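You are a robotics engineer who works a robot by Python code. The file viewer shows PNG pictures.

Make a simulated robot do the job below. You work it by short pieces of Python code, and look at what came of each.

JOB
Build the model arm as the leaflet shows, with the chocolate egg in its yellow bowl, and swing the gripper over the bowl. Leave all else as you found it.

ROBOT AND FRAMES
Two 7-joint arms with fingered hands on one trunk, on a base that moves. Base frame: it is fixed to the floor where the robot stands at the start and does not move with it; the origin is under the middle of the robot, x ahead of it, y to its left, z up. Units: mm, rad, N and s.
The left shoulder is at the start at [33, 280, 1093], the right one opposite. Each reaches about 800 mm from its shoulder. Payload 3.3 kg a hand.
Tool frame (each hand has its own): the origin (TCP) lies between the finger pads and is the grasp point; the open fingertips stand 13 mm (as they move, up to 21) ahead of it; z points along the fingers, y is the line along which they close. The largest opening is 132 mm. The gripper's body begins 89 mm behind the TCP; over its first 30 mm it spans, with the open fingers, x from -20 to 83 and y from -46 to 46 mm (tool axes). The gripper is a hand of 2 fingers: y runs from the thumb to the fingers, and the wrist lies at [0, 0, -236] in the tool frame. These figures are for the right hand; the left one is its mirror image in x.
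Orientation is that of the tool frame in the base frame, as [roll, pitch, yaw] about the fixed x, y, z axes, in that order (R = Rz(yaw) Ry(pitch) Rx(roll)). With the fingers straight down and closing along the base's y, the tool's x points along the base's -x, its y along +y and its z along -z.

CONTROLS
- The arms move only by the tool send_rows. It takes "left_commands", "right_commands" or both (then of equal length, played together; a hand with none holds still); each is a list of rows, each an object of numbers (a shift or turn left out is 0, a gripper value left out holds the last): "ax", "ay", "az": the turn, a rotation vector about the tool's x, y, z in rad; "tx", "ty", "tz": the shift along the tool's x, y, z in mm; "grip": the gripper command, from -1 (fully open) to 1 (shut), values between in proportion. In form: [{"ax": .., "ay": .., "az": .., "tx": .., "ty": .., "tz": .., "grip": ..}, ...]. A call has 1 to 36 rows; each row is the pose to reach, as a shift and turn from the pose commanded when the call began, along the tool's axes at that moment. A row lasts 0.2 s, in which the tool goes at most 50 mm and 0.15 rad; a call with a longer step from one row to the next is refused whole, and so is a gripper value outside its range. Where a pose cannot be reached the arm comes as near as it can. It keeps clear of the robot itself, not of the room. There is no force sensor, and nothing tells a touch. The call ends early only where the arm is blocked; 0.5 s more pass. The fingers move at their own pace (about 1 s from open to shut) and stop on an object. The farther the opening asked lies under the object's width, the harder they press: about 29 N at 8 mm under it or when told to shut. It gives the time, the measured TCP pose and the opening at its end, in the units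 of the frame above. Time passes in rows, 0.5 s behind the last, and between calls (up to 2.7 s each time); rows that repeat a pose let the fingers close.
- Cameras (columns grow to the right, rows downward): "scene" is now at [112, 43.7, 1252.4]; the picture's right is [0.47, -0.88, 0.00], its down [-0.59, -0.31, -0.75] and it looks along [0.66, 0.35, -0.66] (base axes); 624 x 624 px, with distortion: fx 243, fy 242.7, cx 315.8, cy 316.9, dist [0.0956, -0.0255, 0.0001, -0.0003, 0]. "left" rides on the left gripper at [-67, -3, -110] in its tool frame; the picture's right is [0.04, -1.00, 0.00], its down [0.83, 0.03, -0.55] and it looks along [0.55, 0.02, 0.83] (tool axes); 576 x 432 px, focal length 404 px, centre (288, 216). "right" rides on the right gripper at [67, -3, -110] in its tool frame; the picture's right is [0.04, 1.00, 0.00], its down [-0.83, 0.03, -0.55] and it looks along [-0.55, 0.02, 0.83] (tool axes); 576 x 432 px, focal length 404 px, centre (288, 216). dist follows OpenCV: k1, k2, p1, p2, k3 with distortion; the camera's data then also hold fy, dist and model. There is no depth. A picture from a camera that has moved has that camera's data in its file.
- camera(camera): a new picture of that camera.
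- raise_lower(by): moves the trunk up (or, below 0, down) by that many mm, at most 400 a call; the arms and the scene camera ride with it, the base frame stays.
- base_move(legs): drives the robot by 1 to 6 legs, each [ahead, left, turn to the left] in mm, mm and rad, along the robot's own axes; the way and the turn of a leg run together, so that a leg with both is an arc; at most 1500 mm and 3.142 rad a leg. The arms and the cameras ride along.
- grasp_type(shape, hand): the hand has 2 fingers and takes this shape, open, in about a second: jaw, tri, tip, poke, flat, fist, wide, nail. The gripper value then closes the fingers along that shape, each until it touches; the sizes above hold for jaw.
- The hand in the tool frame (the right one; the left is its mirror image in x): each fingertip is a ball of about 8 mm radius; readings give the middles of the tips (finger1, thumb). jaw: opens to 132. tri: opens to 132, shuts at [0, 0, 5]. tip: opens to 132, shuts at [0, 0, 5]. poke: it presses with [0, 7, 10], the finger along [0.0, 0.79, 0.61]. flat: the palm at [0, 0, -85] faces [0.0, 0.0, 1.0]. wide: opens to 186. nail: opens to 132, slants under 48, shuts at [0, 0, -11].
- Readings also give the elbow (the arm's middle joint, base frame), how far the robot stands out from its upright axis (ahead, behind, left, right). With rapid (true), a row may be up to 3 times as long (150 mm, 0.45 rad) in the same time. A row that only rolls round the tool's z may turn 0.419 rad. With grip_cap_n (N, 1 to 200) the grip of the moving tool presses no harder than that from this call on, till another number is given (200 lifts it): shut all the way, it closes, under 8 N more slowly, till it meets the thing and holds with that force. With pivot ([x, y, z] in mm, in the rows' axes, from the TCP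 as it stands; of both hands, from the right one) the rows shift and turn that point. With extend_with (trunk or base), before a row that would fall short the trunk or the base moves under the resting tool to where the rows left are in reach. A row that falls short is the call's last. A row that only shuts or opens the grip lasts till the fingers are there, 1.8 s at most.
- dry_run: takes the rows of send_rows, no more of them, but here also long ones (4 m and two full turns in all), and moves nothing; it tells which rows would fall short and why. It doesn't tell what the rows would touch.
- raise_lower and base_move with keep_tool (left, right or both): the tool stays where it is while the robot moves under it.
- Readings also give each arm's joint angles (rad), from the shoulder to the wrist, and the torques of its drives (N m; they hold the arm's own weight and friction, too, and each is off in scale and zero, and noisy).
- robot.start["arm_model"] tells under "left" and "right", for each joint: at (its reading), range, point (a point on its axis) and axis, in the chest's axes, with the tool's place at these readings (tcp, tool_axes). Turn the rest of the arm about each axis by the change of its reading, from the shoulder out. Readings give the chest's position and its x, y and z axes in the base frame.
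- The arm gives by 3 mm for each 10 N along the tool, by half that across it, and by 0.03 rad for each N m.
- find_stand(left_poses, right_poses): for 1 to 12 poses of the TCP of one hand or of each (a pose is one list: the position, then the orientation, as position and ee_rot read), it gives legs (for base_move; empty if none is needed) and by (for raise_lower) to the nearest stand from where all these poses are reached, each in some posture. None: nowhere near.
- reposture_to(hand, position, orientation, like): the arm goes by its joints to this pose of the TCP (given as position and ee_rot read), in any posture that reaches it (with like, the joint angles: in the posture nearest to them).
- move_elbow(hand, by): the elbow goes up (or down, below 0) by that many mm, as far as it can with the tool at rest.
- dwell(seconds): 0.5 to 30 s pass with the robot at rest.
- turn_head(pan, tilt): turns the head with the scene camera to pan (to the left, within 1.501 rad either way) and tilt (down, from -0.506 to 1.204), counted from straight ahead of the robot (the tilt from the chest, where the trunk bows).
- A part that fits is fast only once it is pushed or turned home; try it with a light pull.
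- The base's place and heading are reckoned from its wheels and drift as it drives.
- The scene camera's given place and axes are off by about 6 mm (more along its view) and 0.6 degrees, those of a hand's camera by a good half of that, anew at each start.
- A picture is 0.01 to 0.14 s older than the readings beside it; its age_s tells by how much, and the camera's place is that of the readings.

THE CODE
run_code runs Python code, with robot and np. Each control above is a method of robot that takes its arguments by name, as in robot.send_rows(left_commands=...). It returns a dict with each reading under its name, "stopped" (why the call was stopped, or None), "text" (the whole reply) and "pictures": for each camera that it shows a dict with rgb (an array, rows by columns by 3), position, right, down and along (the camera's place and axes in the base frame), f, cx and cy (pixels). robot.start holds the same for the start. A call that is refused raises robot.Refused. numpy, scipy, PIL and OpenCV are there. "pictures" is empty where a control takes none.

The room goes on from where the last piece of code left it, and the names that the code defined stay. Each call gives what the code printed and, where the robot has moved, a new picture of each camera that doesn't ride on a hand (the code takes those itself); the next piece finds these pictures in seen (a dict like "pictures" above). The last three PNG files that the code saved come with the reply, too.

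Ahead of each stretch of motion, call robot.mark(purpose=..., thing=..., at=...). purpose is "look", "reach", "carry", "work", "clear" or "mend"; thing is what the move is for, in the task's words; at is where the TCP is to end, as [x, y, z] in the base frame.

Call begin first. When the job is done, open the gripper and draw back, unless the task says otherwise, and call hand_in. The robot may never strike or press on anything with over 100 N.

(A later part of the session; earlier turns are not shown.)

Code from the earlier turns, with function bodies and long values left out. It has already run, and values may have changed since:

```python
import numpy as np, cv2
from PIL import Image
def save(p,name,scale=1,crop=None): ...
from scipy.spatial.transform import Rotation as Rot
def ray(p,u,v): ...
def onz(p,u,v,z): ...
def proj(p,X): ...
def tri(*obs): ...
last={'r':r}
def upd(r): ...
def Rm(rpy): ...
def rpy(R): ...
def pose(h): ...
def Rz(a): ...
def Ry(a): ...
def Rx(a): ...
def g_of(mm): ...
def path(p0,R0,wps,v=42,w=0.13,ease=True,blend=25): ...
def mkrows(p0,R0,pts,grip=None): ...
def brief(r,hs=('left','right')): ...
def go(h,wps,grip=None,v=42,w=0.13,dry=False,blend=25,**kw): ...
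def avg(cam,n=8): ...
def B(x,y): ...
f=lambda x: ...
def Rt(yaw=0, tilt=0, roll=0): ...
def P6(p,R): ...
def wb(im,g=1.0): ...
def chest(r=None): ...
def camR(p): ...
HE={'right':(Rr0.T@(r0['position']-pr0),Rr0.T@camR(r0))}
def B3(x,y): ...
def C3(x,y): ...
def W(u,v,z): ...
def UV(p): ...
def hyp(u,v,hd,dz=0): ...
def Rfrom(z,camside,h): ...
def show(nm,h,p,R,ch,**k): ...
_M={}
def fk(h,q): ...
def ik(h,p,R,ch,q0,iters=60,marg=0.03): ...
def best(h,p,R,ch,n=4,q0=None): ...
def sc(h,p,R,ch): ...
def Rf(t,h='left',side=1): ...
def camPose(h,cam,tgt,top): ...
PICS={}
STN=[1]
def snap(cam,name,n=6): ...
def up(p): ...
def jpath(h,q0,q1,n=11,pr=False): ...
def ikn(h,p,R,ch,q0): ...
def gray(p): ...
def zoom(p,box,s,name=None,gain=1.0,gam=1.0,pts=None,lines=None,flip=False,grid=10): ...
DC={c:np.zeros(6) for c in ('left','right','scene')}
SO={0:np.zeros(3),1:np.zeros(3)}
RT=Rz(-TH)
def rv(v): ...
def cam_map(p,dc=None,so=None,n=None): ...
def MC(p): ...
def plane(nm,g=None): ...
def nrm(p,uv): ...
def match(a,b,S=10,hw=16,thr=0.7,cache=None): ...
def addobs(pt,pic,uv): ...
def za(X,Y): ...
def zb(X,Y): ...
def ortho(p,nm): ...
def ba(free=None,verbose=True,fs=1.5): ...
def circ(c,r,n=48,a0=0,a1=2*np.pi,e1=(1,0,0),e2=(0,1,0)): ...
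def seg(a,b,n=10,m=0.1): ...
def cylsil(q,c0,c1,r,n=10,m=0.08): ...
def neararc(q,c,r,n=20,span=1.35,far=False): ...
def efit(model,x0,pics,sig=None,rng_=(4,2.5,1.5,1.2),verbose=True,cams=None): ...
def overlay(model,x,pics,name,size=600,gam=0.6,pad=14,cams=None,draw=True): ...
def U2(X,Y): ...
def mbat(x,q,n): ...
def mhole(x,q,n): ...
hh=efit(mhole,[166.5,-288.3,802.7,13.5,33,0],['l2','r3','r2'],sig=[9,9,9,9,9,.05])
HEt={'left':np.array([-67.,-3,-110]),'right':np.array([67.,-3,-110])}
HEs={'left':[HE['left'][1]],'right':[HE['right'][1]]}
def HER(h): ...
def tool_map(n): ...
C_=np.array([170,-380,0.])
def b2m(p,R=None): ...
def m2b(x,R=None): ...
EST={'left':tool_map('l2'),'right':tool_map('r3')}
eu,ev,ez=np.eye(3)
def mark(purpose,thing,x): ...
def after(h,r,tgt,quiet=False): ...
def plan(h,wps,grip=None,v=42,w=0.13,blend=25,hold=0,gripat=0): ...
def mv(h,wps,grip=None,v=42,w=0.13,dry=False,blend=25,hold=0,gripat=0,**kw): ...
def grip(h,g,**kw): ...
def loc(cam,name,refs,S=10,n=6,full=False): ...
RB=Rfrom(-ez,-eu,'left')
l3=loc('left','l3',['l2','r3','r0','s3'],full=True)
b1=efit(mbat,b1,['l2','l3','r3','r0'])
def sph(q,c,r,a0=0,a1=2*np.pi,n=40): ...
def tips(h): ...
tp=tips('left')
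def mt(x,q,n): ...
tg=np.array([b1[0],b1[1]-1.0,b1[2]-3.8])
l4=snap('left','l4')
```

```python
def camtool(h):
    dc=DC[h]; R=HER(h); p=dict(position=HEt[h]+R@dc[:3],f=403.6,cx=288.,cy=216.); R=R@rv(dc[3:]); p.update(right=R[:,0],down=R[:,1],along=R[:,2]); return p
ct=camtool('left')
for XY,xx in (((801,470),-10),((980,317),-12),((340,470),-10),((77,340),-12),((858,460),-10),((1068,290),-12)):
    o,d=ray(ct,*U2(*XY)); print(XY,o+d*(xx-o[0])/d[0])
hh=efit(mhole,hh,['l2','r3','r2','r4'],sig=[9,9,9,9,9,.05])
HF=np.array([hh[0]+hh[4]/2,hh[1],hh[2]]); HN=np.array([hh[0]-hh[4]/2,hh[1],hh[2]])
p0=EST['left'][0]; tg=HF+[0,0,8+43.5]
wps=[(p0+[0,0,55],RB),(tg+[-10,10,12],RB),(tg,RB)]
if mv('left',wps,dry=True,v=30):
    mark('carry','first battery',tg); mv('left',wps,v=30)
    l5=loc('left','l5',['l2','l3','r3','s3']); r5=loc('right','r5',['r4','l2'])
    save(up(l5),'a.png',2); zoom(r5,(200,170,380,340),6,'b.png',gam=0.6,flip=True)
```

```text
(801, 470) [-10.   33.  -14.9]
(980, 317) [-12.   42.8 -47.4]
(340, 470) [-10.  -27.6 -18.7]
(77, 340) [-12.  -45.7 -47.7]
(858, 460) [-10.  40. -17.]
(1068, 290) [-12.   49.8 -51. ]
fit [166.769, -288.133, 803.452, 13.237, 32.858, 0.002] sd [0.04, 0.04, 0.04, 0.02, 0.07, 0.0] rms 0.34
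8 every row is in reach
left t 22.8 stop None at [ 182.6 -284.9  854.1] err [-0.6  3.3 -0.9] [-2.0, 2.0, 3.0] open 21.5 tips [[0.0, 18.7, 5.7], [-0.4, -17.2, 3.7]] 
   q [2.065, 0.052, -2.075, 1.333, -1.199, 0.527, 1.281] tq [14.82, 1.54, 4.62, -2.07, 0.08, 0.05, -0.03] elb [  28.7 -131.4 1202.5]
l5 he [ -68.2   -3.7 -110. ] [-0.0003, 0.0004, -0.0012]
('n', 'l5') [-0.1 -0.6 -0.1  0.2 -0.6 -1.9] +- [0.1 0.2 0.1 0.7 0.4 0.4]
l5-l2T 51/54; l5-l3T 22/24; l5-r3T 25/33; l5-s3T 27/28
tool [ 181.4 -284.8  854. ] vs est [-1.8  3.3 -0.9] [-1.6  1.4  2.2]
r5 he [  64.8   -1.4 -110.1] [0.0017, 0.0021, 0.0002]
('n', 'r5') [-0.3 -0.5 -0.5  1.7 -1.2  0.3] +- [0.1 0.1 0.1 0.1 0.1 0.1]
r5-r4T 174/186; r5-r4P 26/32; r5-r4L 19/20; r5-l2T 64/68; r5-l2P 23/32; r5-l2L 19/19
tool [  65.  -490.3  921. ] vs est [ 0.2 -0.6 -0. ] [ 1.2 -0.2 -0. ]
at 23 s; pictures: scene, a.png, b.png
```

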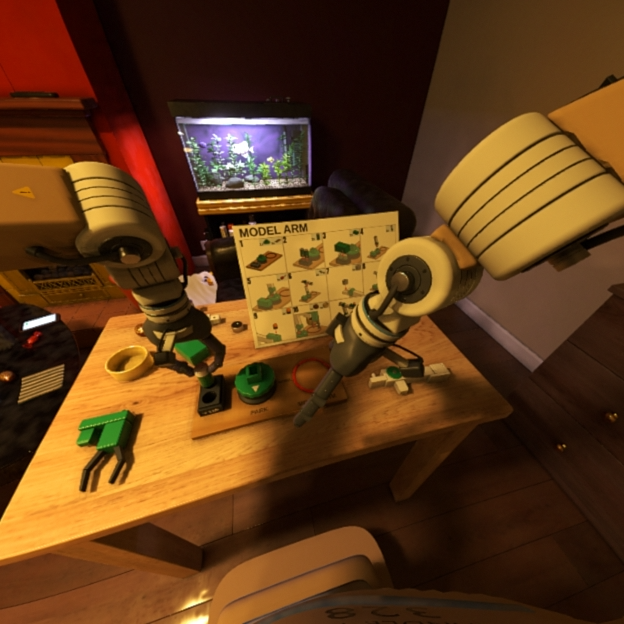

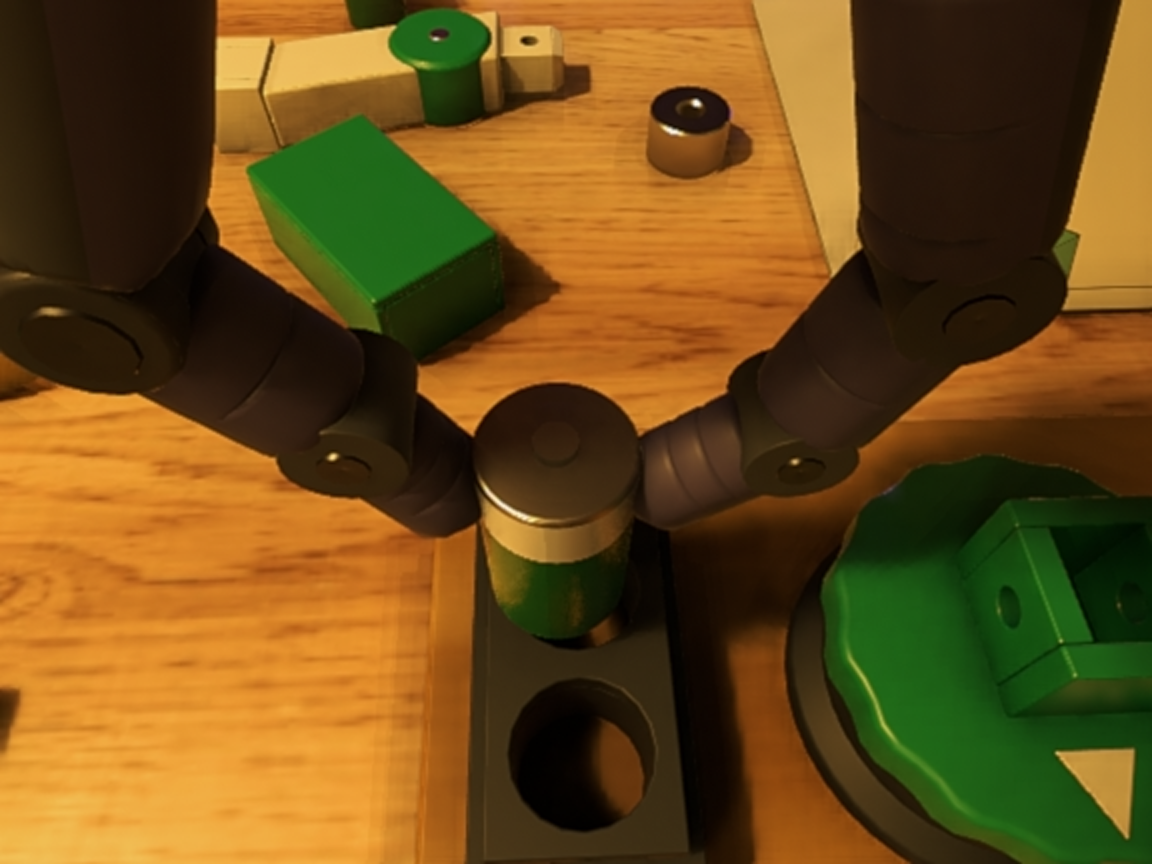

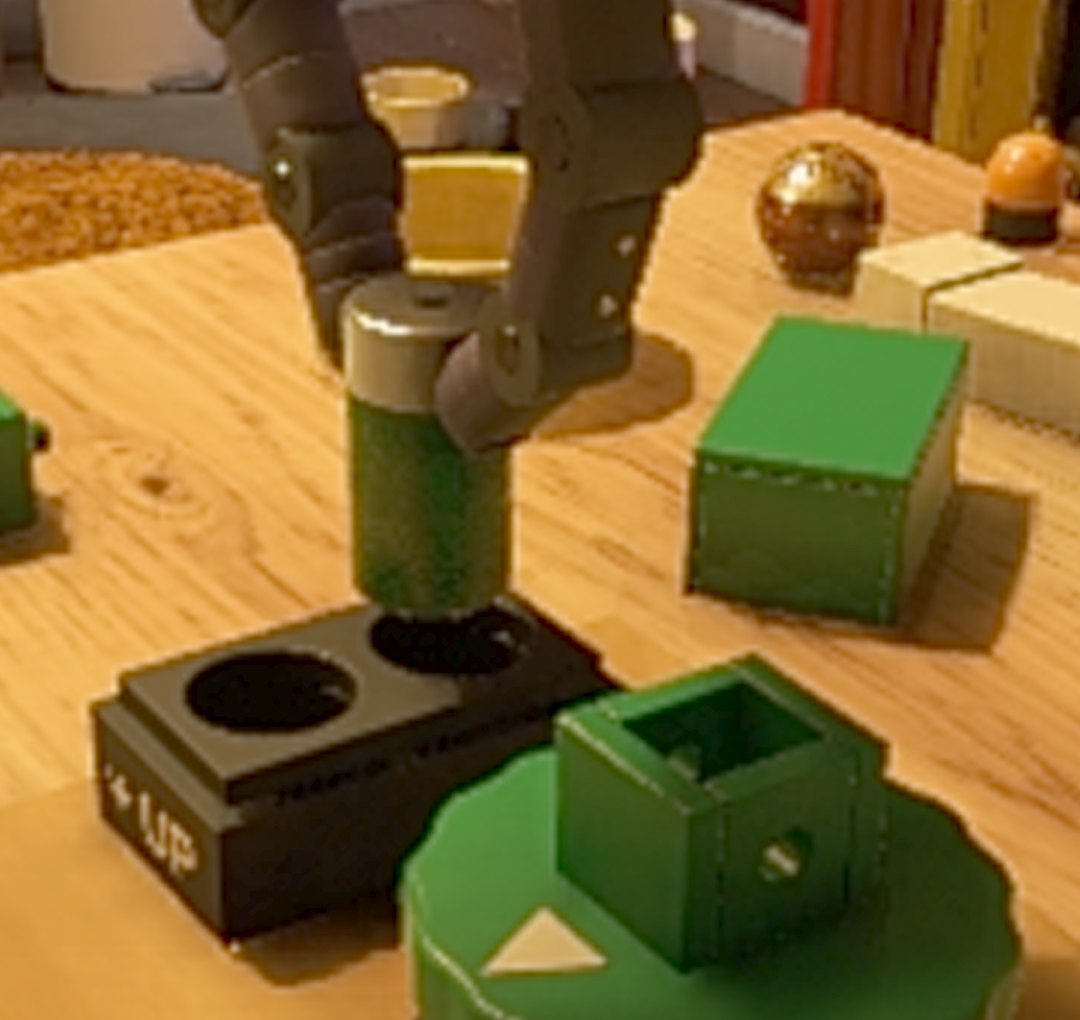

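```python
def mbat2(x,q,n):
    c=np.array(x[:3]); ax=np.array([x[3],x[4],1.]); ax/=np.linalg.norm(ax); r=12.75; t=c+ax*45.9
    e1=np.cross(ev,ax);e2=np.cross(ax,e1)
    d=q['position']-c; a=np.arctan2(d[1],d[0])
    return [circ(t,r,40,e1=e1,e2=e2),circ(c,r,20,a-1.3,a+1.3,e1,e2)]+cylsil(q,c,c+ax*28,r)
def inhand_bat(pics,x0,tgt):
    x=efit(mbat2,x0,pics,sig=[5,5,5,.1,.1])
    def mh(y,q,n):
        c=np.array(y[:3]); out=[]
        for cc in (c+[hh[4]/2,0,0],c-[hh[4]/2,0,0]):
            L=circ(cc,hh[3],60); 
            # drop points hidden by the battery
            o=q['position']; keep=np.ones(len(L),bool)
            for i,pt in enumerate(circ(cc-c+hh[:3],hh[3],60)):
                S=seg(pt,o,200,0); s=S[(S[:,2]>x[2]-1)&(S[:,2]<x[2]+50)]
                if len(s) and np.hypot(s[:,0]-x[0],s[:,1]-x[1]).min()<14.5: keep[i]=False
            idx=np.where(keep)[0]
            for part in np.split(idx,np.where(np.diff(idx)>1)[0]+1):
                if len(part)>3: out.append(L[part])
        return out
    cache={}
    def mh2(y,q,n):
        if n not in cache: cache[n]=mh(hh[:3],q,n)
        return [L+(np.array(y)-hh[:3]) for L in cache[n]]
    y=efit(mh2,hh[:3],pics,sig=[2,2,.5]); print('hole shift',np.round(y-hh[:3],2).tolist())
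    overlay(lambda _,q,n:mbat2(x,q,n)+mh2(y,q,n),None,pics,'a.png',size=700,gam=0.5)
    return x,y-hh[:3]
p,R=EST['left']
x,dh=inhand_bat(['l5','r5'],[p[0],p[1],p[2]-41,0,0],HF)
print('bottom - hole',x[:3]-(HF+dh),'in tool',R.T@(x[:3]-p))
```

```text
fit [181.399, -284.702, 813.461, 0.007, -0.01] sd [0.06, 0.05, 0.07, 0.0, 0.0] rms 0.92
fit [166.709, -288.329, 803.641] sd [0.03, 0.03, 0.06] rms 0.82
hole shift [-0.06, -0.2, 0.19]
bottom - hole [-1.7  3.6  9.8] in tool [ 0.1 -0.2 40.6]
at 23 s; pictures: a.png
```

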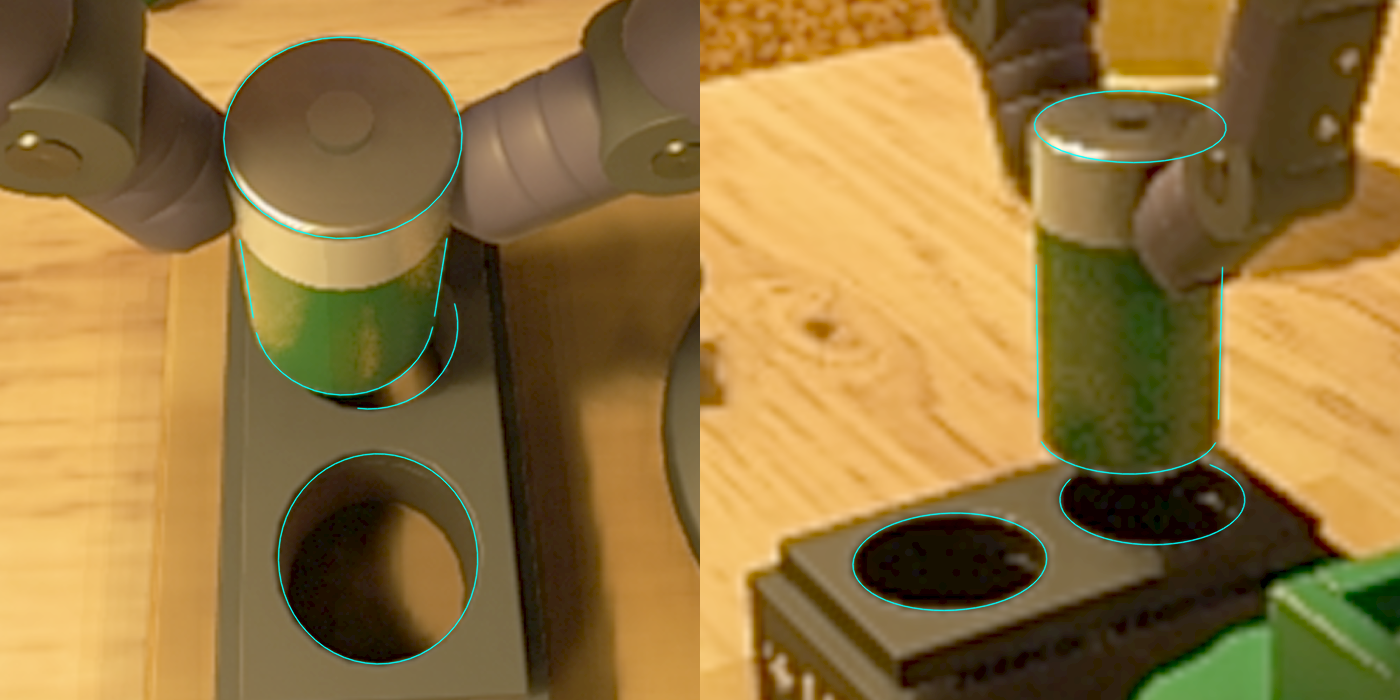

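```python
p,R=EST['left']; tg=p+(HF+dh+[0,0,3.5]-x[:3])
mark('carry','first battery',tg); mv('left',[(tg,RB)],v=5)
l6=loc('left','l6',['l5','l2','l3']); r6=loc('right','r6',['r4','l2'])
p,R=EST['left']
x,dh=inhand_bat(['l6','r6'],np.r_[p+R@[0.1,-.2,40.6],x[3:]],HF)
print('bottom - hole',x[:3]-(HF+dh),'in tool',R.T@(x[:3]-p))
```

```text
left t 23.9 stop None at [ 184.9 -288.1  848.1] err [1.7 0.4 0.4] [-2.0, 2.0, 3.0] open 21.5 tips [[0.0, 18.7, 5.7], [-0.4, -17.2, 3.7]] 
   q [2.047, 0.033, -2.08, 1.309, -1.192, 0.522, 1.279] tq [14.92, 0.67, 4.2, -2.48, 0.08, 0.1, -0.12] elb [  34.8 -137.7 1197.1]
l6 he [ -67.7   -2.1 -108.4] [-0.0016, 0.0009, -0.0008]
('n', 'l6') [-1.2  0.1  0.9  1.3  0.4 -1.7] +- [0.1 0.2 0.1 0.6 0.3 0.3]
l6-l5T 64/80; l6-l2T 50/54; l6-l3T 20/21
tool [ 183.  -288.9  847.4] vs est [-0.1 -0.4 -0.3] [-1.5  1.9  1.8]
r6 he [  64.8   -1.4 -110.1] [0.0018, 0.0022, 0.0001]
('n', 'r6') [-0.3 -0.4 -0.6  1.7 -1.2  0.3] +- [0.1 0.1 0.1 0.1 0.1 0.1]
r6-r4T 170/182; r6-r4P 27/33; r6-r4L 20/21; r6-l2T 62/64; r6-l2P 23/33; r6-l2L 19/19
tool [  64.9 -490.2  921. ] vs est [-0.1  0.1  0. ] [ 0.2 -0.1  0.1]
fit [183.022, -288.67, 806.537, 0.011, -0.012] sd [0.06, 0.05, 0.08, 0.0, 0.0] rms 0.92
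fit [166.957, -287.754, 803.33] sd [0.04, 0.04, 0.07] rms 0.8
hole shift [0.19, 0.38, -0.12]
bottom - hole [-0.4 -0.9  3.2] in tool [ 0.1 -0.3 40.8]
at 24 s; pictures: scene, a.png
```

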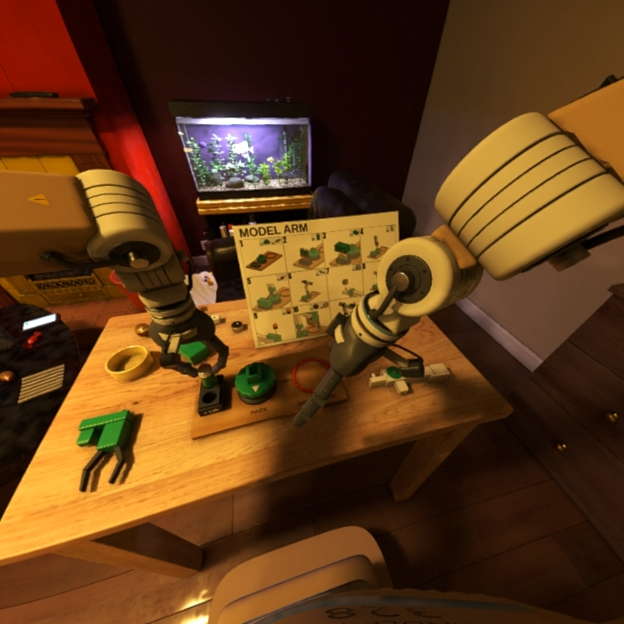

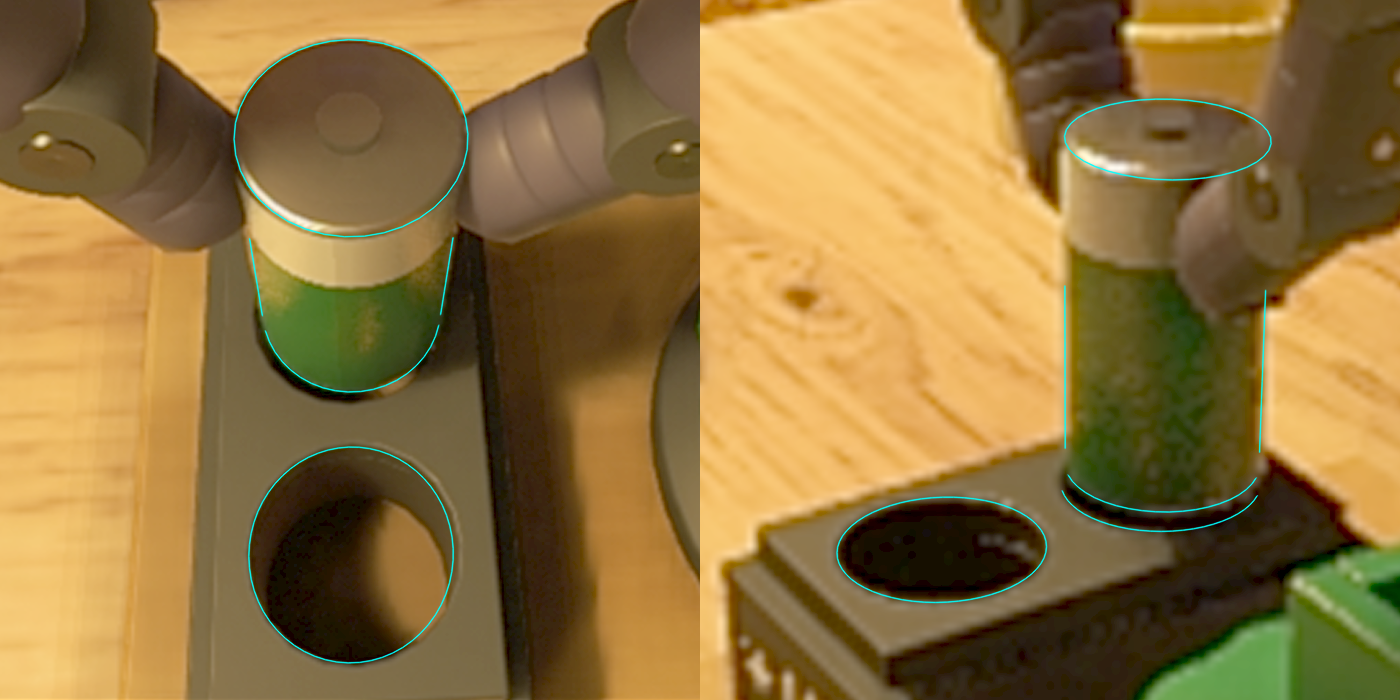

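```python
p,R=EST['left']; tg=p+[0.1,0.5,-10]
mark('work','first battery',tg+[0,0,-19]); mv('left',[(tg,RB)],v=4)
l7=loc('left','l7',['l6','l2','l3']); r7=loc('right','r7',['r4'])
def mtop(x,q,n): return [circ(x[:3],12.75)]
p,R=EST['left']; t=efit(mtop,p+R@[0.3,0,-5.2],['l7','r7']); print('top',t,'in tool',R.T@(t-p))
overlay(mtop,t,['l7','r7'],'a.png',size=600,pad=40)
```

```text
left t 25.0 stop None at [ 183.8 -287.9  836.3] err [ 0.7  0.4 -1.1] [9.0, -0.0, -6.0] open 21.5 tips [[0.0, 18.7, 5.7], [0.3, -18.9, 4.4]] 
   q [2.026, 0.023, -2.089, 1.307, -1.185, 0.501, 1.279] tq [15.1, 1.38, 5.03, -2.08, 0.31, 0.12, -0.01] elb [  36.  -140.2 1191.3]
l7 he [ -67.    -2.  -110.6] [-0.0001, -0.0014, -0.0014]
('n', 'l7') [-1.1 -0.7 -0.2  0.1 -0.6 -2. ] +- [0.1 0.2 0.1 0.7 0.5 0.4]
l7-l6T 53/61; l7-l2T 45/48; l7-l3T 21/22
tool [ 182.5 -289.7  836.7] vs est [-0.6 -1.3 -0.7] [ 9.   0.9 -7. ]
r7 he [  64.8   -1.4 -110.1] [0.0018, 0.0024, 0.0001]
('n', 'r7') [-0.3 -0.4 -0.5  1.7 -1.2  0.3] +- [0.1 0.1 0.1 0.1 0.1 0.2]
r7-r4T 166/177; r7-r4P 24/30; r7-r4L 20/21
tool [  64.9 -490.   921.1] vs est [0.1 0.2 0. ] [0.1 0.2 0.1]
fit [182.785, -289.771, 841.934] sd [0.07, 0.04, 0.08] rms 0.81
top [ 182.8 -289.8  841.9] in tool [ 0.3  0.1 -5.3]
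at 25 s; pictures: scene, a.png
```

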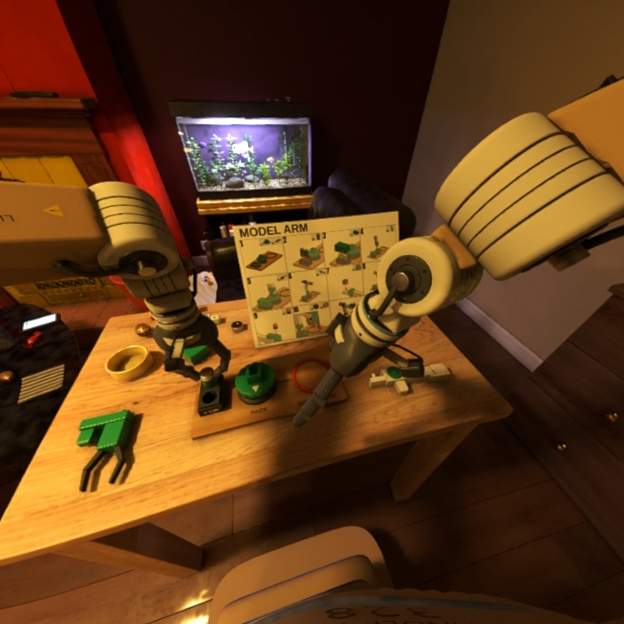

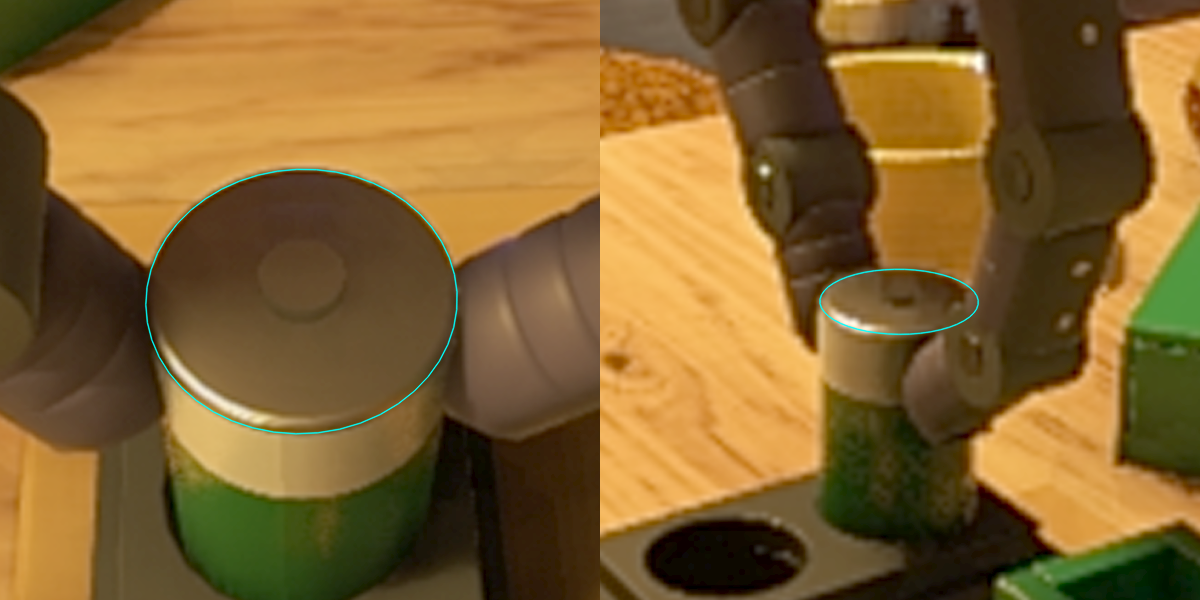

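```python
def rel(h,d,v=5,**kw):
    p,R=EST[h]; return mv(h,[(p+np.array(d,float),R)],v=v,**kw)
rel('left',[0.2,1.2,-20.5],v=6)
l8=loc('left','l8',['l7','l2','l3']); r8=loc('right','r8',['r4'])
p,R=EST['left']; t=efit(mtop,p+R@[0.3,0,-5.2],['l8','r8']); print('top',t,'in tool',R.T@(t-p))
overlay(mtop,t,['l8','r8'],'a.png',size=600,pad=40)
```

```text
left t 26.4 stop None at [ 184.2 -290.3  818.5] err [ 1.4 -1.8  2.3] [-2.0, -3.0, 1.0] open 21.6 tips [[0.0, 18.7, 5.7], [0.3, -18.9, 4.4]] 
   q [1.991, 0.021, -2.121, 1.314, -1.136, 0.473, 1.3] tq [13.46, 0.39, 3.85, -1.88, 0.19, 0.25, 0.02] elb [  38.1 -143.  1179.5]
l8 he [ -67.6   -4.6 -108.8] [0.0002, -0.0017, -0.0006]
('n', 'l8') [-0.6 -0.4  0.4 -0.5 -0.9 -0.3] +- [0.1 0.2 0.1 0.7 0.5 0.5]
l8-l7T 47/47; l8-l2T 41/42; l8-l3T 16/17
tool [ 183.  -289.1  817.7] vs est [ 0.2 -0.6  1.5] [-2.4 -2.2  0.8]
r8 he [  65.    -1.7 -110. ] [-0.0011, 0.0007, -0.0002]
('n', 'r8') [-0.3 -0.3 -0.5  1.8 -1.4  0.2] +- [0.1 0.1 0.1 0.2 0.2 0.2]
r8-r4T 152/176; r8-r4P 17/23; r8-r4L 20/21
tool [  64.9 -490.1  921.5] vs est [-0.1 -0.1  0.4] [ 0.2 -1.1 -0.1]
fit [183.029, -289.429, 823.409] sd [0.07, 0.04, 0.09] rms 0.9
top [ 183.  -289.4  823.4] in tool [ 0.1  0.3 -5.7]
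at 26 s; pictures: scene, a.png
```

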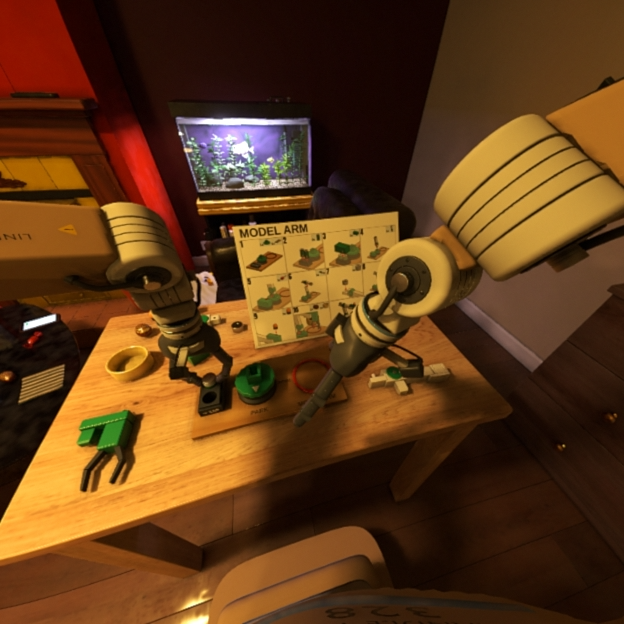

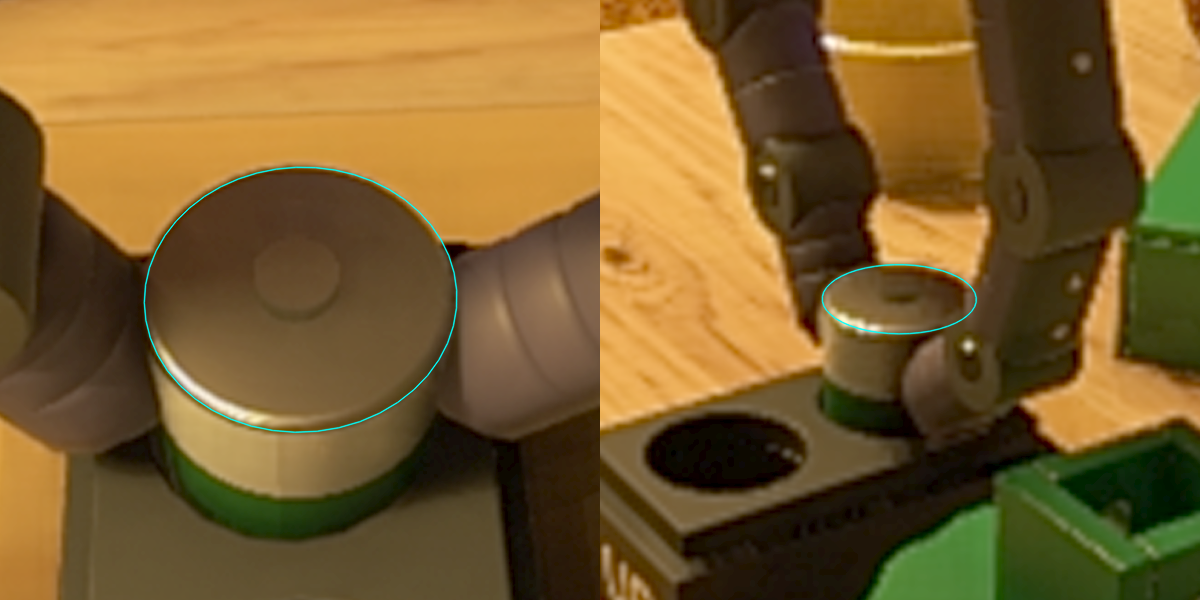

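```python
rel('left',[0,0.5,-2.5],v=3)
r9=loc('right','r9',['r4']); l9=loc('left','l9',['l8','l2'])
t=efit(mtop,t,['l9','r9']); print('top',t)
p,R=EST['left']
mark('clear','first battery',p+[0,0,60])
rows=mkrows(p,R,[(p+[0,0,3],R)]*2,g_of(42))
r=upd(robot.send_rows(left_commands=rows)); after('left',r,(p+[0,0,3],R))
```

```text
left t 26.9 stop None at [ 184.2 -290.3  818.1] err [ 1.2 -1.7  2.9] [0.0, 0.0, 2.0] open 21.8 tips [[0.7, 17.0, 4.1], [0.3, -18.9, 4.4]] 
   q [1.99, 0.021, -2.121, 1.312, -1.134, 0.471, 1.3] tq [11.48, 0.42, 3.41, -0.74, 0.19, 0.36, -0.01] elb [  38.1 -143.  1179.5]
r9 he [  65.    -1.7 -110. ] [-0.0012, 0.0008, -0.0003]
('n', 'r9') [-0.3 -0.2 -0.4  1.4 -1.  -0.1] +- [0.1 0.1 0.1 0.2 0.1 0.2]
r9-r4T 159/177; r9-r4P 25/32; r9-r4L 20/21
tool [  64.6 -490.1  921.3] vs est [-0.2 -0.  -0.2] [-0.5  0.4 -0.3]
l9 he [ -68.    -5.1 -109.2] [0.002, 0.0007, 0.0005]
('n', 'l9') [-0.4 -1.1 -0.3 -1.5 -0.4 -0.5] +- [0.1 0.2 0.2 0.7 0.5 0.5]
l9-l8T 54/55; l9-l2T 38/41
tool [ 182.8 -289.2  817.1] vs est [-0.1 -0.6  2. ] [ 0.6 -0.8  0.8]
fit [183.185, -289.228, 823.173] sd [0.07, 0.04, 0.09] rms 0.83
top [ 183.2 -289.2  823.2]
left t 27.7 stop None at [ 185.  -287.8  817.1] err [ 2.1  1.5 -3. ] [0.0, 3.0, -2.0] open 37.0 tips [[0.0, 26.3, 4.5], [-0.2, -26.0, 3.9]] 
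   q [1.99, 0.019, -2.122, 1.309, -1.136, 0.475, 1.295] tq [15.27, 1.64, 4.34, -2.03, -0.08, 0.03, 0.0] elb [  38.1 -143.  1179.5]
at 28 s; pictures: scene
```

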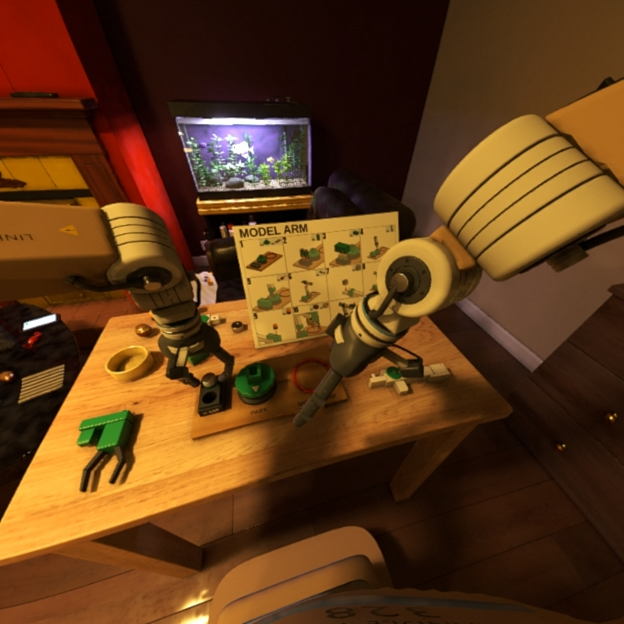

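```python
EST['left']=(np.array([183.,-289,817.3]),EST['left'][1])
ba()
def oview(pics,z,box,name,res=0.2,gam=0.7,lines=None,horiz=False,step=10):
    """orthophotos on the plane z; u up, v left, with grid labels"""
    u0,u1,v0,v1=box; A,Bb=np.meshgrid(np.arange(u1,u0,-res),np.arange(v1,v0,-res),indexing='ij'); ims=[]
    for n in pics:
        q=MC(n); uv=proj(q,np.c_[A.ravel(),Bb.ravel(),np.full(A.size,z)]).reshape(A.shape+(2,)).astype(np.float32)
        im=cv2.remap(q['rgb'],uv[...,0],uv[...,1],cv2.INTER_CUBIC); im=(255*(im/255.)**gam).astype(np.uint8).copy()
        for u in np.arange(np.ceil(u0/step)*step,u1,step):
            y=int(round((u1-u)/res)); cv2.putText(im,str(int(u)),(0,y+4),0,0.4,(255,255,255),1)
            for v in np.arange(np.ceil(v0/step)*step,v1,step):
                x=int(round((v1-v)/res)); cv2.circle(im,(x,y),1,(0,255,255),-1)
        for v in np.arange(np.ceil(v0/step)*step,v1,step): cv2.putText(im,str(int(v)),(int((v1-v)/res)-18,12),0,0.4,(255,255,255),1)
        for L in (lines or []): cv2.polylines(im,[(np.c_[(v1-L[:,1])/res,(u1-L[:,0])/res]*16).round().astype(np.int32)],False,(255,0,255),1,cv2.LINE_AA,4)
        ims.append(im)
    Image.fromarray(np.hstack(ims) if horiz else np.vstack(ims)).save(name)
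oview(['l2','r3','l5'],791,(360,440,-310,-140),'a.png',res=0.18)
oview(['l2','r3','l5'],792,(260,365,-275,-180),'b.png',res=0.2,horiz=True)
oview(['l2','r3','l5'],837.2,(140,195,-405,-352),'c.png',res=0.11,horiz=True,gam=.5,step=5)
```

```text
('dc', 'left') [-3.2  1.1  3.   0.8 -1.4 -3.5] +- [0.5 0.8 1.  0.5 1.  1.2]
('dc', 'right') [ 3.   0.4 -0.1 -0.7 -3.3 -2. ] +- [0.7 1.1 1.  0.4 1.2 0.8]
('dc', 'scene') [ -0.6  -2.5   0.  -11.8  -0.9  -9.3] +- [1.1 1.3 1.3 0.9 1.4 1.3]
('g', 0) [762.4 776.6 283.    2.2 524.6] +- [1.2 1.2 1.1 1.5 0.6]
('so', 0) [ 1.6 -3.4 -0.1] +- [1.  1.1 1.1]
at 28 s; pictures: a.png, b.png, c.png
```

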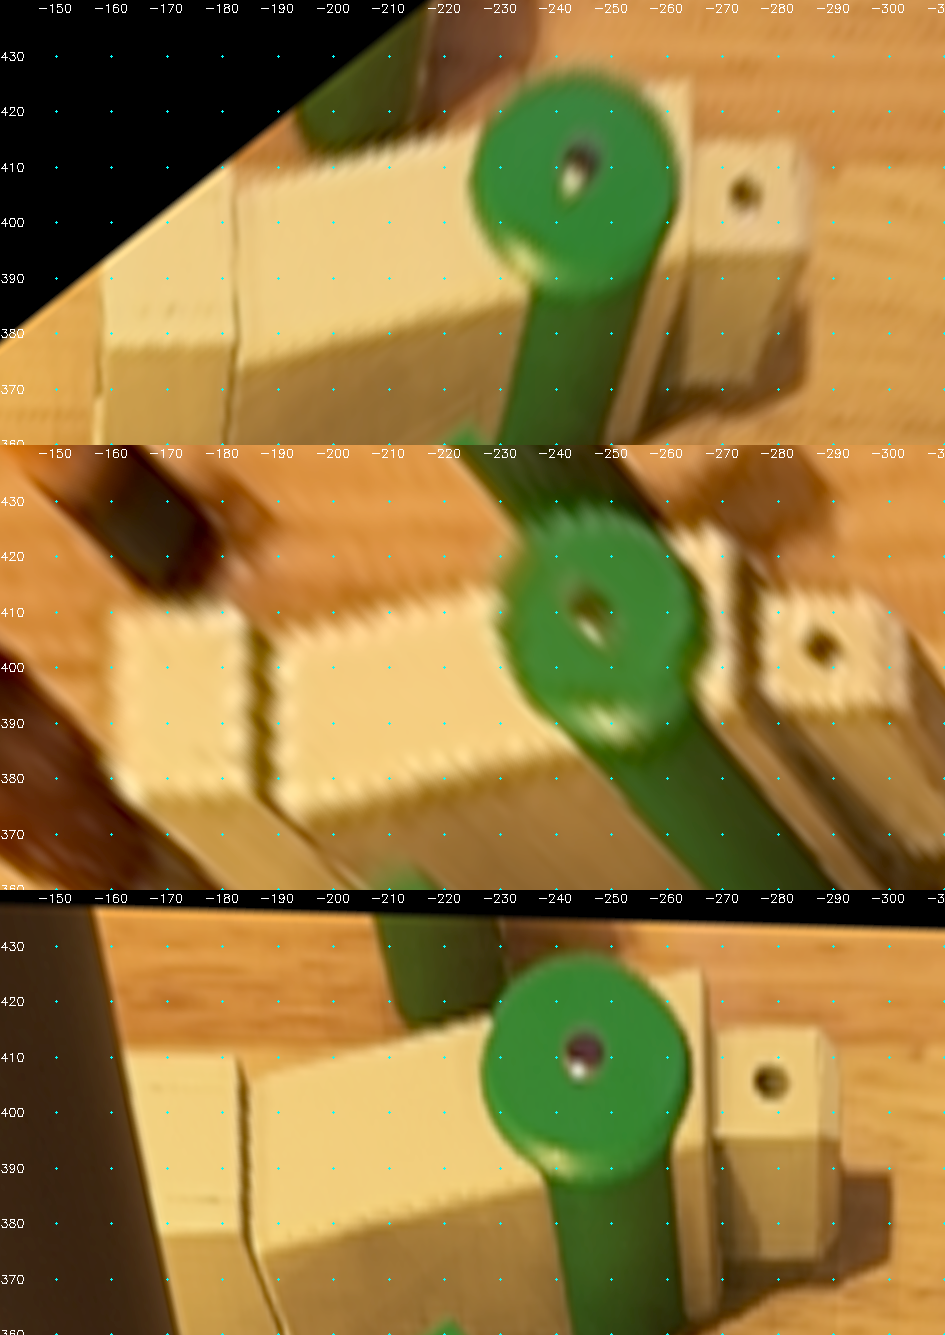

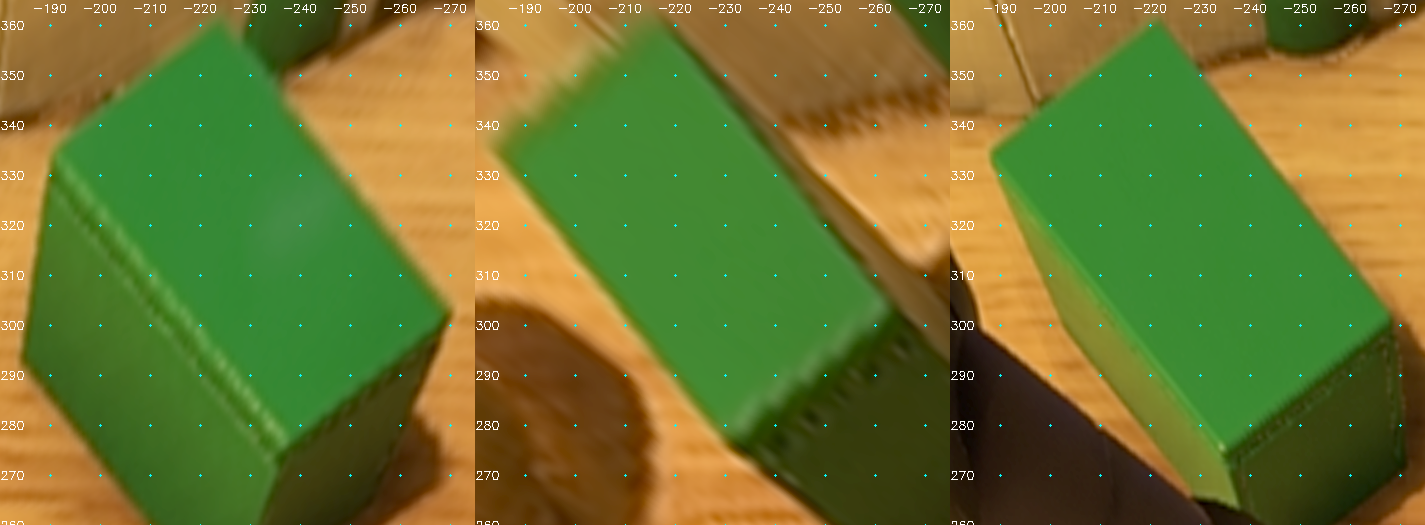

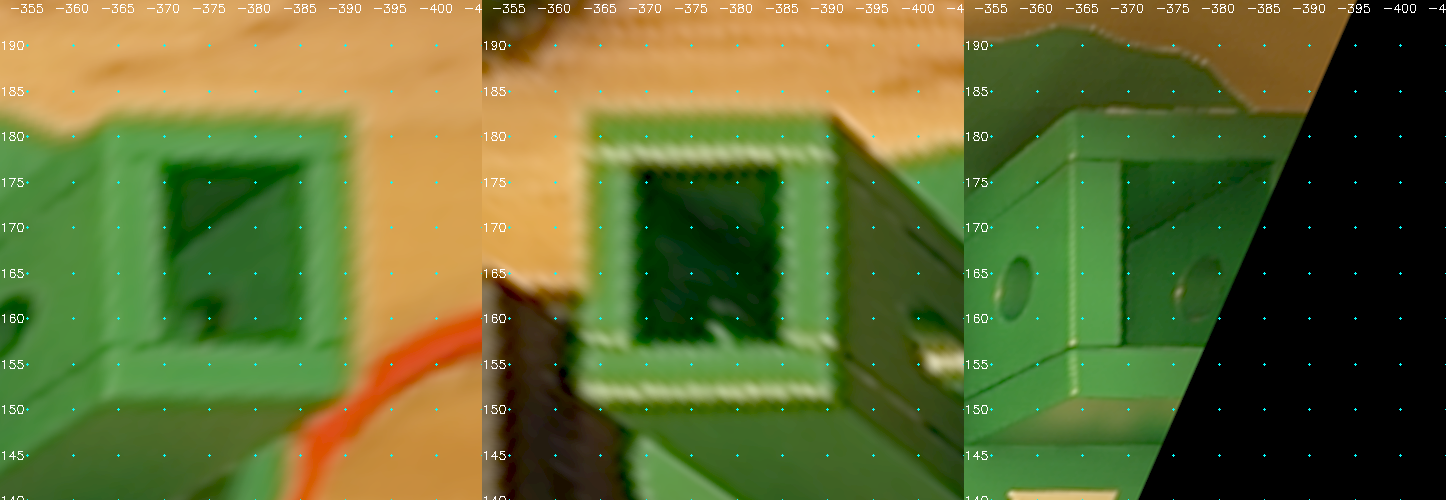

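```python
def M2W(x,R): return W(*x),RT.T@R
def hs(h,x,R,ch,**k):
    e,m,q,el=best(h,*M2W(np.array(x,float),R),ch,**k); return e,round(float(-m),2),np.round(q,2).tolist(),UV(el).round().tolist()
def RF(t,h='left',side=-1,yaw=0): return Rz(yaw)@Rfrom(-ez*np.cos(t)+eu*np.sin(t),eu*side,h)
Rmast=Rz(0.2)@Rfrom(-ez,ev,'left')
for stand in [(-240,-400,-0.22,0),(-230,-400,-0.22,0)]:
    ch=hyp(*stand); print(stand)
    for nm,x,R in [('bat2',(473,-213,805),RF(.3)),('bat2up',(460,-213,870),RF(.3)),('hole',(150,-288,820),RF(.3)),('holeup',(150,-288,865),RF(.3)),('cover',(316,-229,790),RF(0,yaw=.66)),('covon',(167,-288,825),RF(0)),
      ('mast',(400,-212,782),Rmast),('mastup',(390,-212,850),Rmast),('mast-',(400,-212,782),Rz(0.2)@Rfrom(-ez,-ev,'left')),('ins',(172,-382,900),Rfrom(-ev,ez,'left')),('pinp',(214,-622,800),Rfrom(-ev-ez,ez,'left')),('pini',(167,-350,826),Rfrom(-ev-ez,-ez,'left'))]:
        print(nm,hs('left',x,R,ch))
p,R=EST['left']
wps=[(p+[0,0,60],R),(np.array([330,-215,890.]),RF(.3))]
mv('left',wps,dry=True)
```

```text
(-240, -400, -0.22, 0)
bat2 (0, 0.48, [1.28, 0.12, -0.02, 0.51, -0.16, -1.43, -1.27], [138.0, -167.0, 1017.0])
bat2up (0, 0.38, [1.34, 0.15, 0.06, 0.63, -0.62, -1.62, -0.89], [143.0, -156.0, 1036.0])
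hole (0, 0.19, [2.18, 0.29, -2.14, 2.32, -1.1, -0.12, 2.14], [116.0, -135.0, 1227.0])
holeup (0, 0.18, [2.33, 0.32, -2.1, 2.34, -1.09, 0.04, 2.13], [93.0, -120.0, 1263.0])
cover (0, 0.3, [1.9, 0.35, -2.21, 1.13, -1.16, 0.45, 1.68], [143.0, -122.0, 1148.0])
covon (0, 0.38, [2.13, 0.4, -2.12, 1.96, -1.08, 0.29, 1.73], [122.0, -103.0, 1210.0])
mast (0, 0.35, [1.3, 0.13, 0.09, 0.41, -0.46, -1.66, -2.41], [140.0, -161.0, 1025.0])
mastup (0, 0.22, [1.47, 0.16, 0.2, 0.3, -0.89, -1.79, -2.02], [148.0, -150.0, 1072.0])
mast- (0, 0.27, [1.23, 0.08, 0.03, 0.57, 0.02, -1.73, 0.32], [133.0, -175.0, 1003.0])
ins (0, 0.61, [0.43, 0.85, -0.53, 1.89, -0.6, 0.5, 2.39], [-4.0, 46.0, 911.0])
pinp (0, 0.38, [1.28, -0.02, -1.18, 1.01, -0.98, -0.14, 2.55], [119.0, -231.0, 1002.0])
pini (0, 0.44, [1.41, 1.0, -1.48, 2.07, -0.79, 0.09, -0.31], [80.0, 48.0, 1054.0])
(-230, -400, -0.22, 0)
bat2 (0, 0.52, [1.23, 0.15, -0.01, 0.62, -0.42, -1.48, -1.04], [145.0, -157.0, 1004.0])
bat2up (0, 0.33, [1.31, 0.15, 0.12, 0.7, -0.77, -1.68, -0.77], [151.0, -155.0, 1027.0])
hole (0, 0.16, [2.19, 0.27, -2.14, 2.36, -1.1, -0.12, 2.2], [124.0, -141.0, 1231.0])
holeup (0, 0.14, [2.34, 0.31, -2.09, 2.37, -1.09, 0.04, 2.18], [101.0, -124.0, 1266.0])
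cover (0, 0.31, [1.91, 0.38, -2.2, 1.21, -1.16, 0.42, 1.72], [152.0, -113.0, 1152.0])
covon (0, 0.39, [2.13, 0.41, -2.12, 2.01, -1.08, 0.28, 1.77], [131.0, -103.0, 1212.0])
mast (0, 0.3, [1.28, 0.14, 0.15, 0.46, -0.7, -1.7, -2.2], [149.0, -155.0, 1017.0])
mastup (0, 0.21, [1.49, 0.17, 0.23, 0.25, -1.09, -1.8, -1.85], [159.0, -145.0, 1077.0])
mast- (0, 0.2, [1.17, 0.06, -0.04, 0.69, 0.29, -1.8, 0.1], [136.0, -181.0, 986.0])
ins (0, 0.58, [0.39, 0.86, -0.52, 1.94, -0.58, 0.48, 2.4], [-0.0, 51.0, 911.0])
pinp (0, 0.39, [1.25, -0.01, -1.15, 1.07, -1.0, -0.18, 2.56], [127.0, -227.0, 995.0])
pini (0, 0.39, [1.39, 1.02, -1.47, 2.12, -0.79, 0.06, -0.29], [87.0, 51.0, 1052.0])
7 every row is in reach
at 28 s; pictures: scene
```

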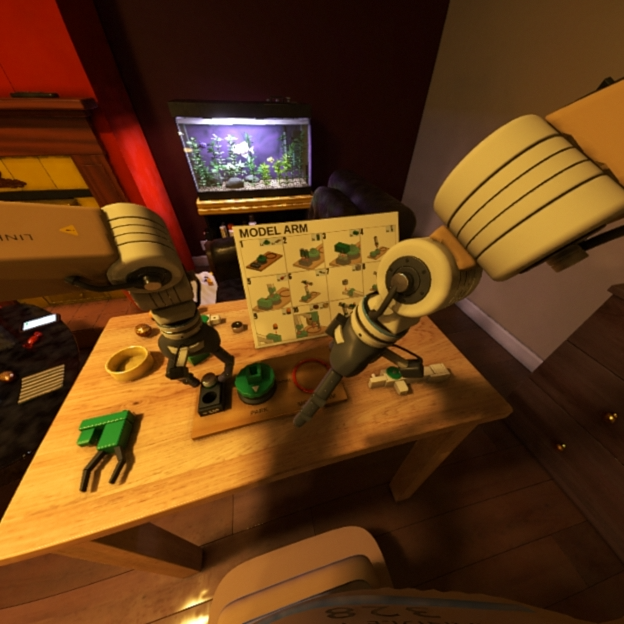

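```python
def sim(h,ch,q,start,seq):
    cur=start; lo,hi=_M[h][-2:]
    for nm,x,R in seq:
        worst=0
        for a in path(cur[0],cur[1],[(np.array(x,float),R)],v=25,w=.1,ease=False):
            q,e,el=ikn(h,*M2W(a[0],a[1]),ch,q); worst=max(worst,e)
        cur=(np.array(x,float),R); print(f'  {nm:8s} e {worst:.0f} m {np.minimum(q-lo,hi-q).min():.2f}',np.round(q,2).tolist(),UV(el).round().tolist())
    return q
seq=[('via',(330,-215,890),RF(.3)),('b2up',(465,-213,850),RF(.3)),('bat2',(473,-213,805),RF(.3)),('b2up',(455,-213,870),RF(.3)),('holeup',(150,-288,865),RF(.3)),('hole',(150,-288,820),RF(.3)),('cover',(316,-229,790),RF(0,yaw=.66)),('covon',(167,-288,825),RF(0)),
 ('mastup',(390,-212,850),Rmast),('mast',(400,-212,782),Rmast),('up',(300,-230,900),Rmast)]
for stand in [(-235,-400,-0.25,0),(-222,-400,-0.25,0)]:
    print(stand); sim('left',hyp(*stand),np.array(last['r']['left_joint angles']),EST['left'],seq)
```

```text
(-235, -400, -0.25, 0)
  via      e 0 m 0.26 [2.2, 0.61, -2.14, 1.65, -1.21, 0.15, 1.26] [121.0, -54.0, 1215.0]
  b2up     e 0 m 0.07 [1.83, 0.15, -2.5, 0.43, -1.0, 0.7, 0.8] [156.0, -188.0, 1125.0]
  bat2     e 21 m 0.02 [1.71, 0.12, -2.55, 0.34, -0.84, 0.76, 0.91] [157.0, -196.0, 1089.0]
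  b2up     e 0 m 0.22 [1.89, 0.2, -2.35, 0.53, -1.12, 0.57, 0.73] [155.0, -176.0, 1147.0]
  holeup   e 0 m 0.04 [2.1, 0.43, -1.79, 2.39, -1.43, 0.03, 2.19] [135.0, -110.0, 1211.0]
  hole     e 0 m 0.05 [1.97, 0.4, -1.86, 2.37, -1.42, -0.14, 2.2] [149.0, -122.0, 1175.0]
  cover    e 0 m 0.09 [1.8, 0.47, -1.92, 1.15, -1.37, 0.24, 1.6] [158.0, -104.0, 1126.0]
  covon    e 0 m 0.06 [1.91, 0.52, -1.78, 2.0, -1.41, 0.18, 1.72] [150.0, -88.0, 1157.0]
  mastup   e 53 m 0.02 [1.94, 0.17, -2.55, 0.68, -1.03, 0.97, -0.48] [151.0, -204.0, 1136.0]
  mast     e 58 m 0.02 [1.81, 0.19, -2.55, 0.66, -0.82, 0.92, -0.33] [154.0, -206.0, 1090.0]
  up       e 19 m 0.03 [2.12, 0.45, -2.07, 1.28, -1.44, 0.5, -0.36] [135.0, -102.0, 1208.0]
(-222, -400, -0.25, 0)
  via      e 0 m 0.24 [2.21, 0.63, -2.13, 1.73, -1.22, 0.13, 1.3] [131.0, -48.0, 1215.0]
  b2up     e 0 m 0.21 [1.9, 0.25, -2.36, 0.68, -1.04, 0.51, 0.83] [169.0, -160.0, 1148.0]
  bat2     e 0 m 0.17 [1.77, 0.21, -2.4, 0.55, -0.95, 0.54, 0.84] [172.0, -173.0, 1112.0]
  b2up     e 0 m 0.26 [1.97, 0.3, -2.3, 0.79, -1.09, 0.45, 0.84] [165.0, -147.0, 1167.0]
  holeup   e 0 m 0.07 [2.19, 0.39, -1.87, 2.44, -1.33, 0.04, 2.27] [138.0, -119.0, 1232.0]
  hole     e 0 m 0.09 [2.05, 0.34, -1.95, 2.42, -1.32, -0.14, 2.28] [155.0, -135.0, 1197.0]
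  cover    e 0 m 0.21 [1.88, 0.49, -2.07, 1.31, -1.25, 0.31, 1.73] [167.0, -96.0, 1144.0]
  covon    e 0 m 0.19 [2.01, 0.5, -1.91, 2.07, -1.28, 0.21, 1.8] [157.0, -91.0, 1181.0]
  mastup   e 2 m 0.02 [1.89, 0.14, -2.55, 0.55, -1.25, 0.93, -0.68] [166.0, -188.0, 1144.0]
  mast     e 21 m 0.02 [1.74, 0.13, -2.55, 0.47, -1.06, 0.92, -0.56] [170.0, -193.0, 1098.0]
  up       e 0 m 0.02 [2.13, 0.49, -2.04, 1.38, -1.44, 0.47, -0.3] [146.0, -90.0, 1209.0]
at 28 s; pictures: none, as the robot has not moved
```

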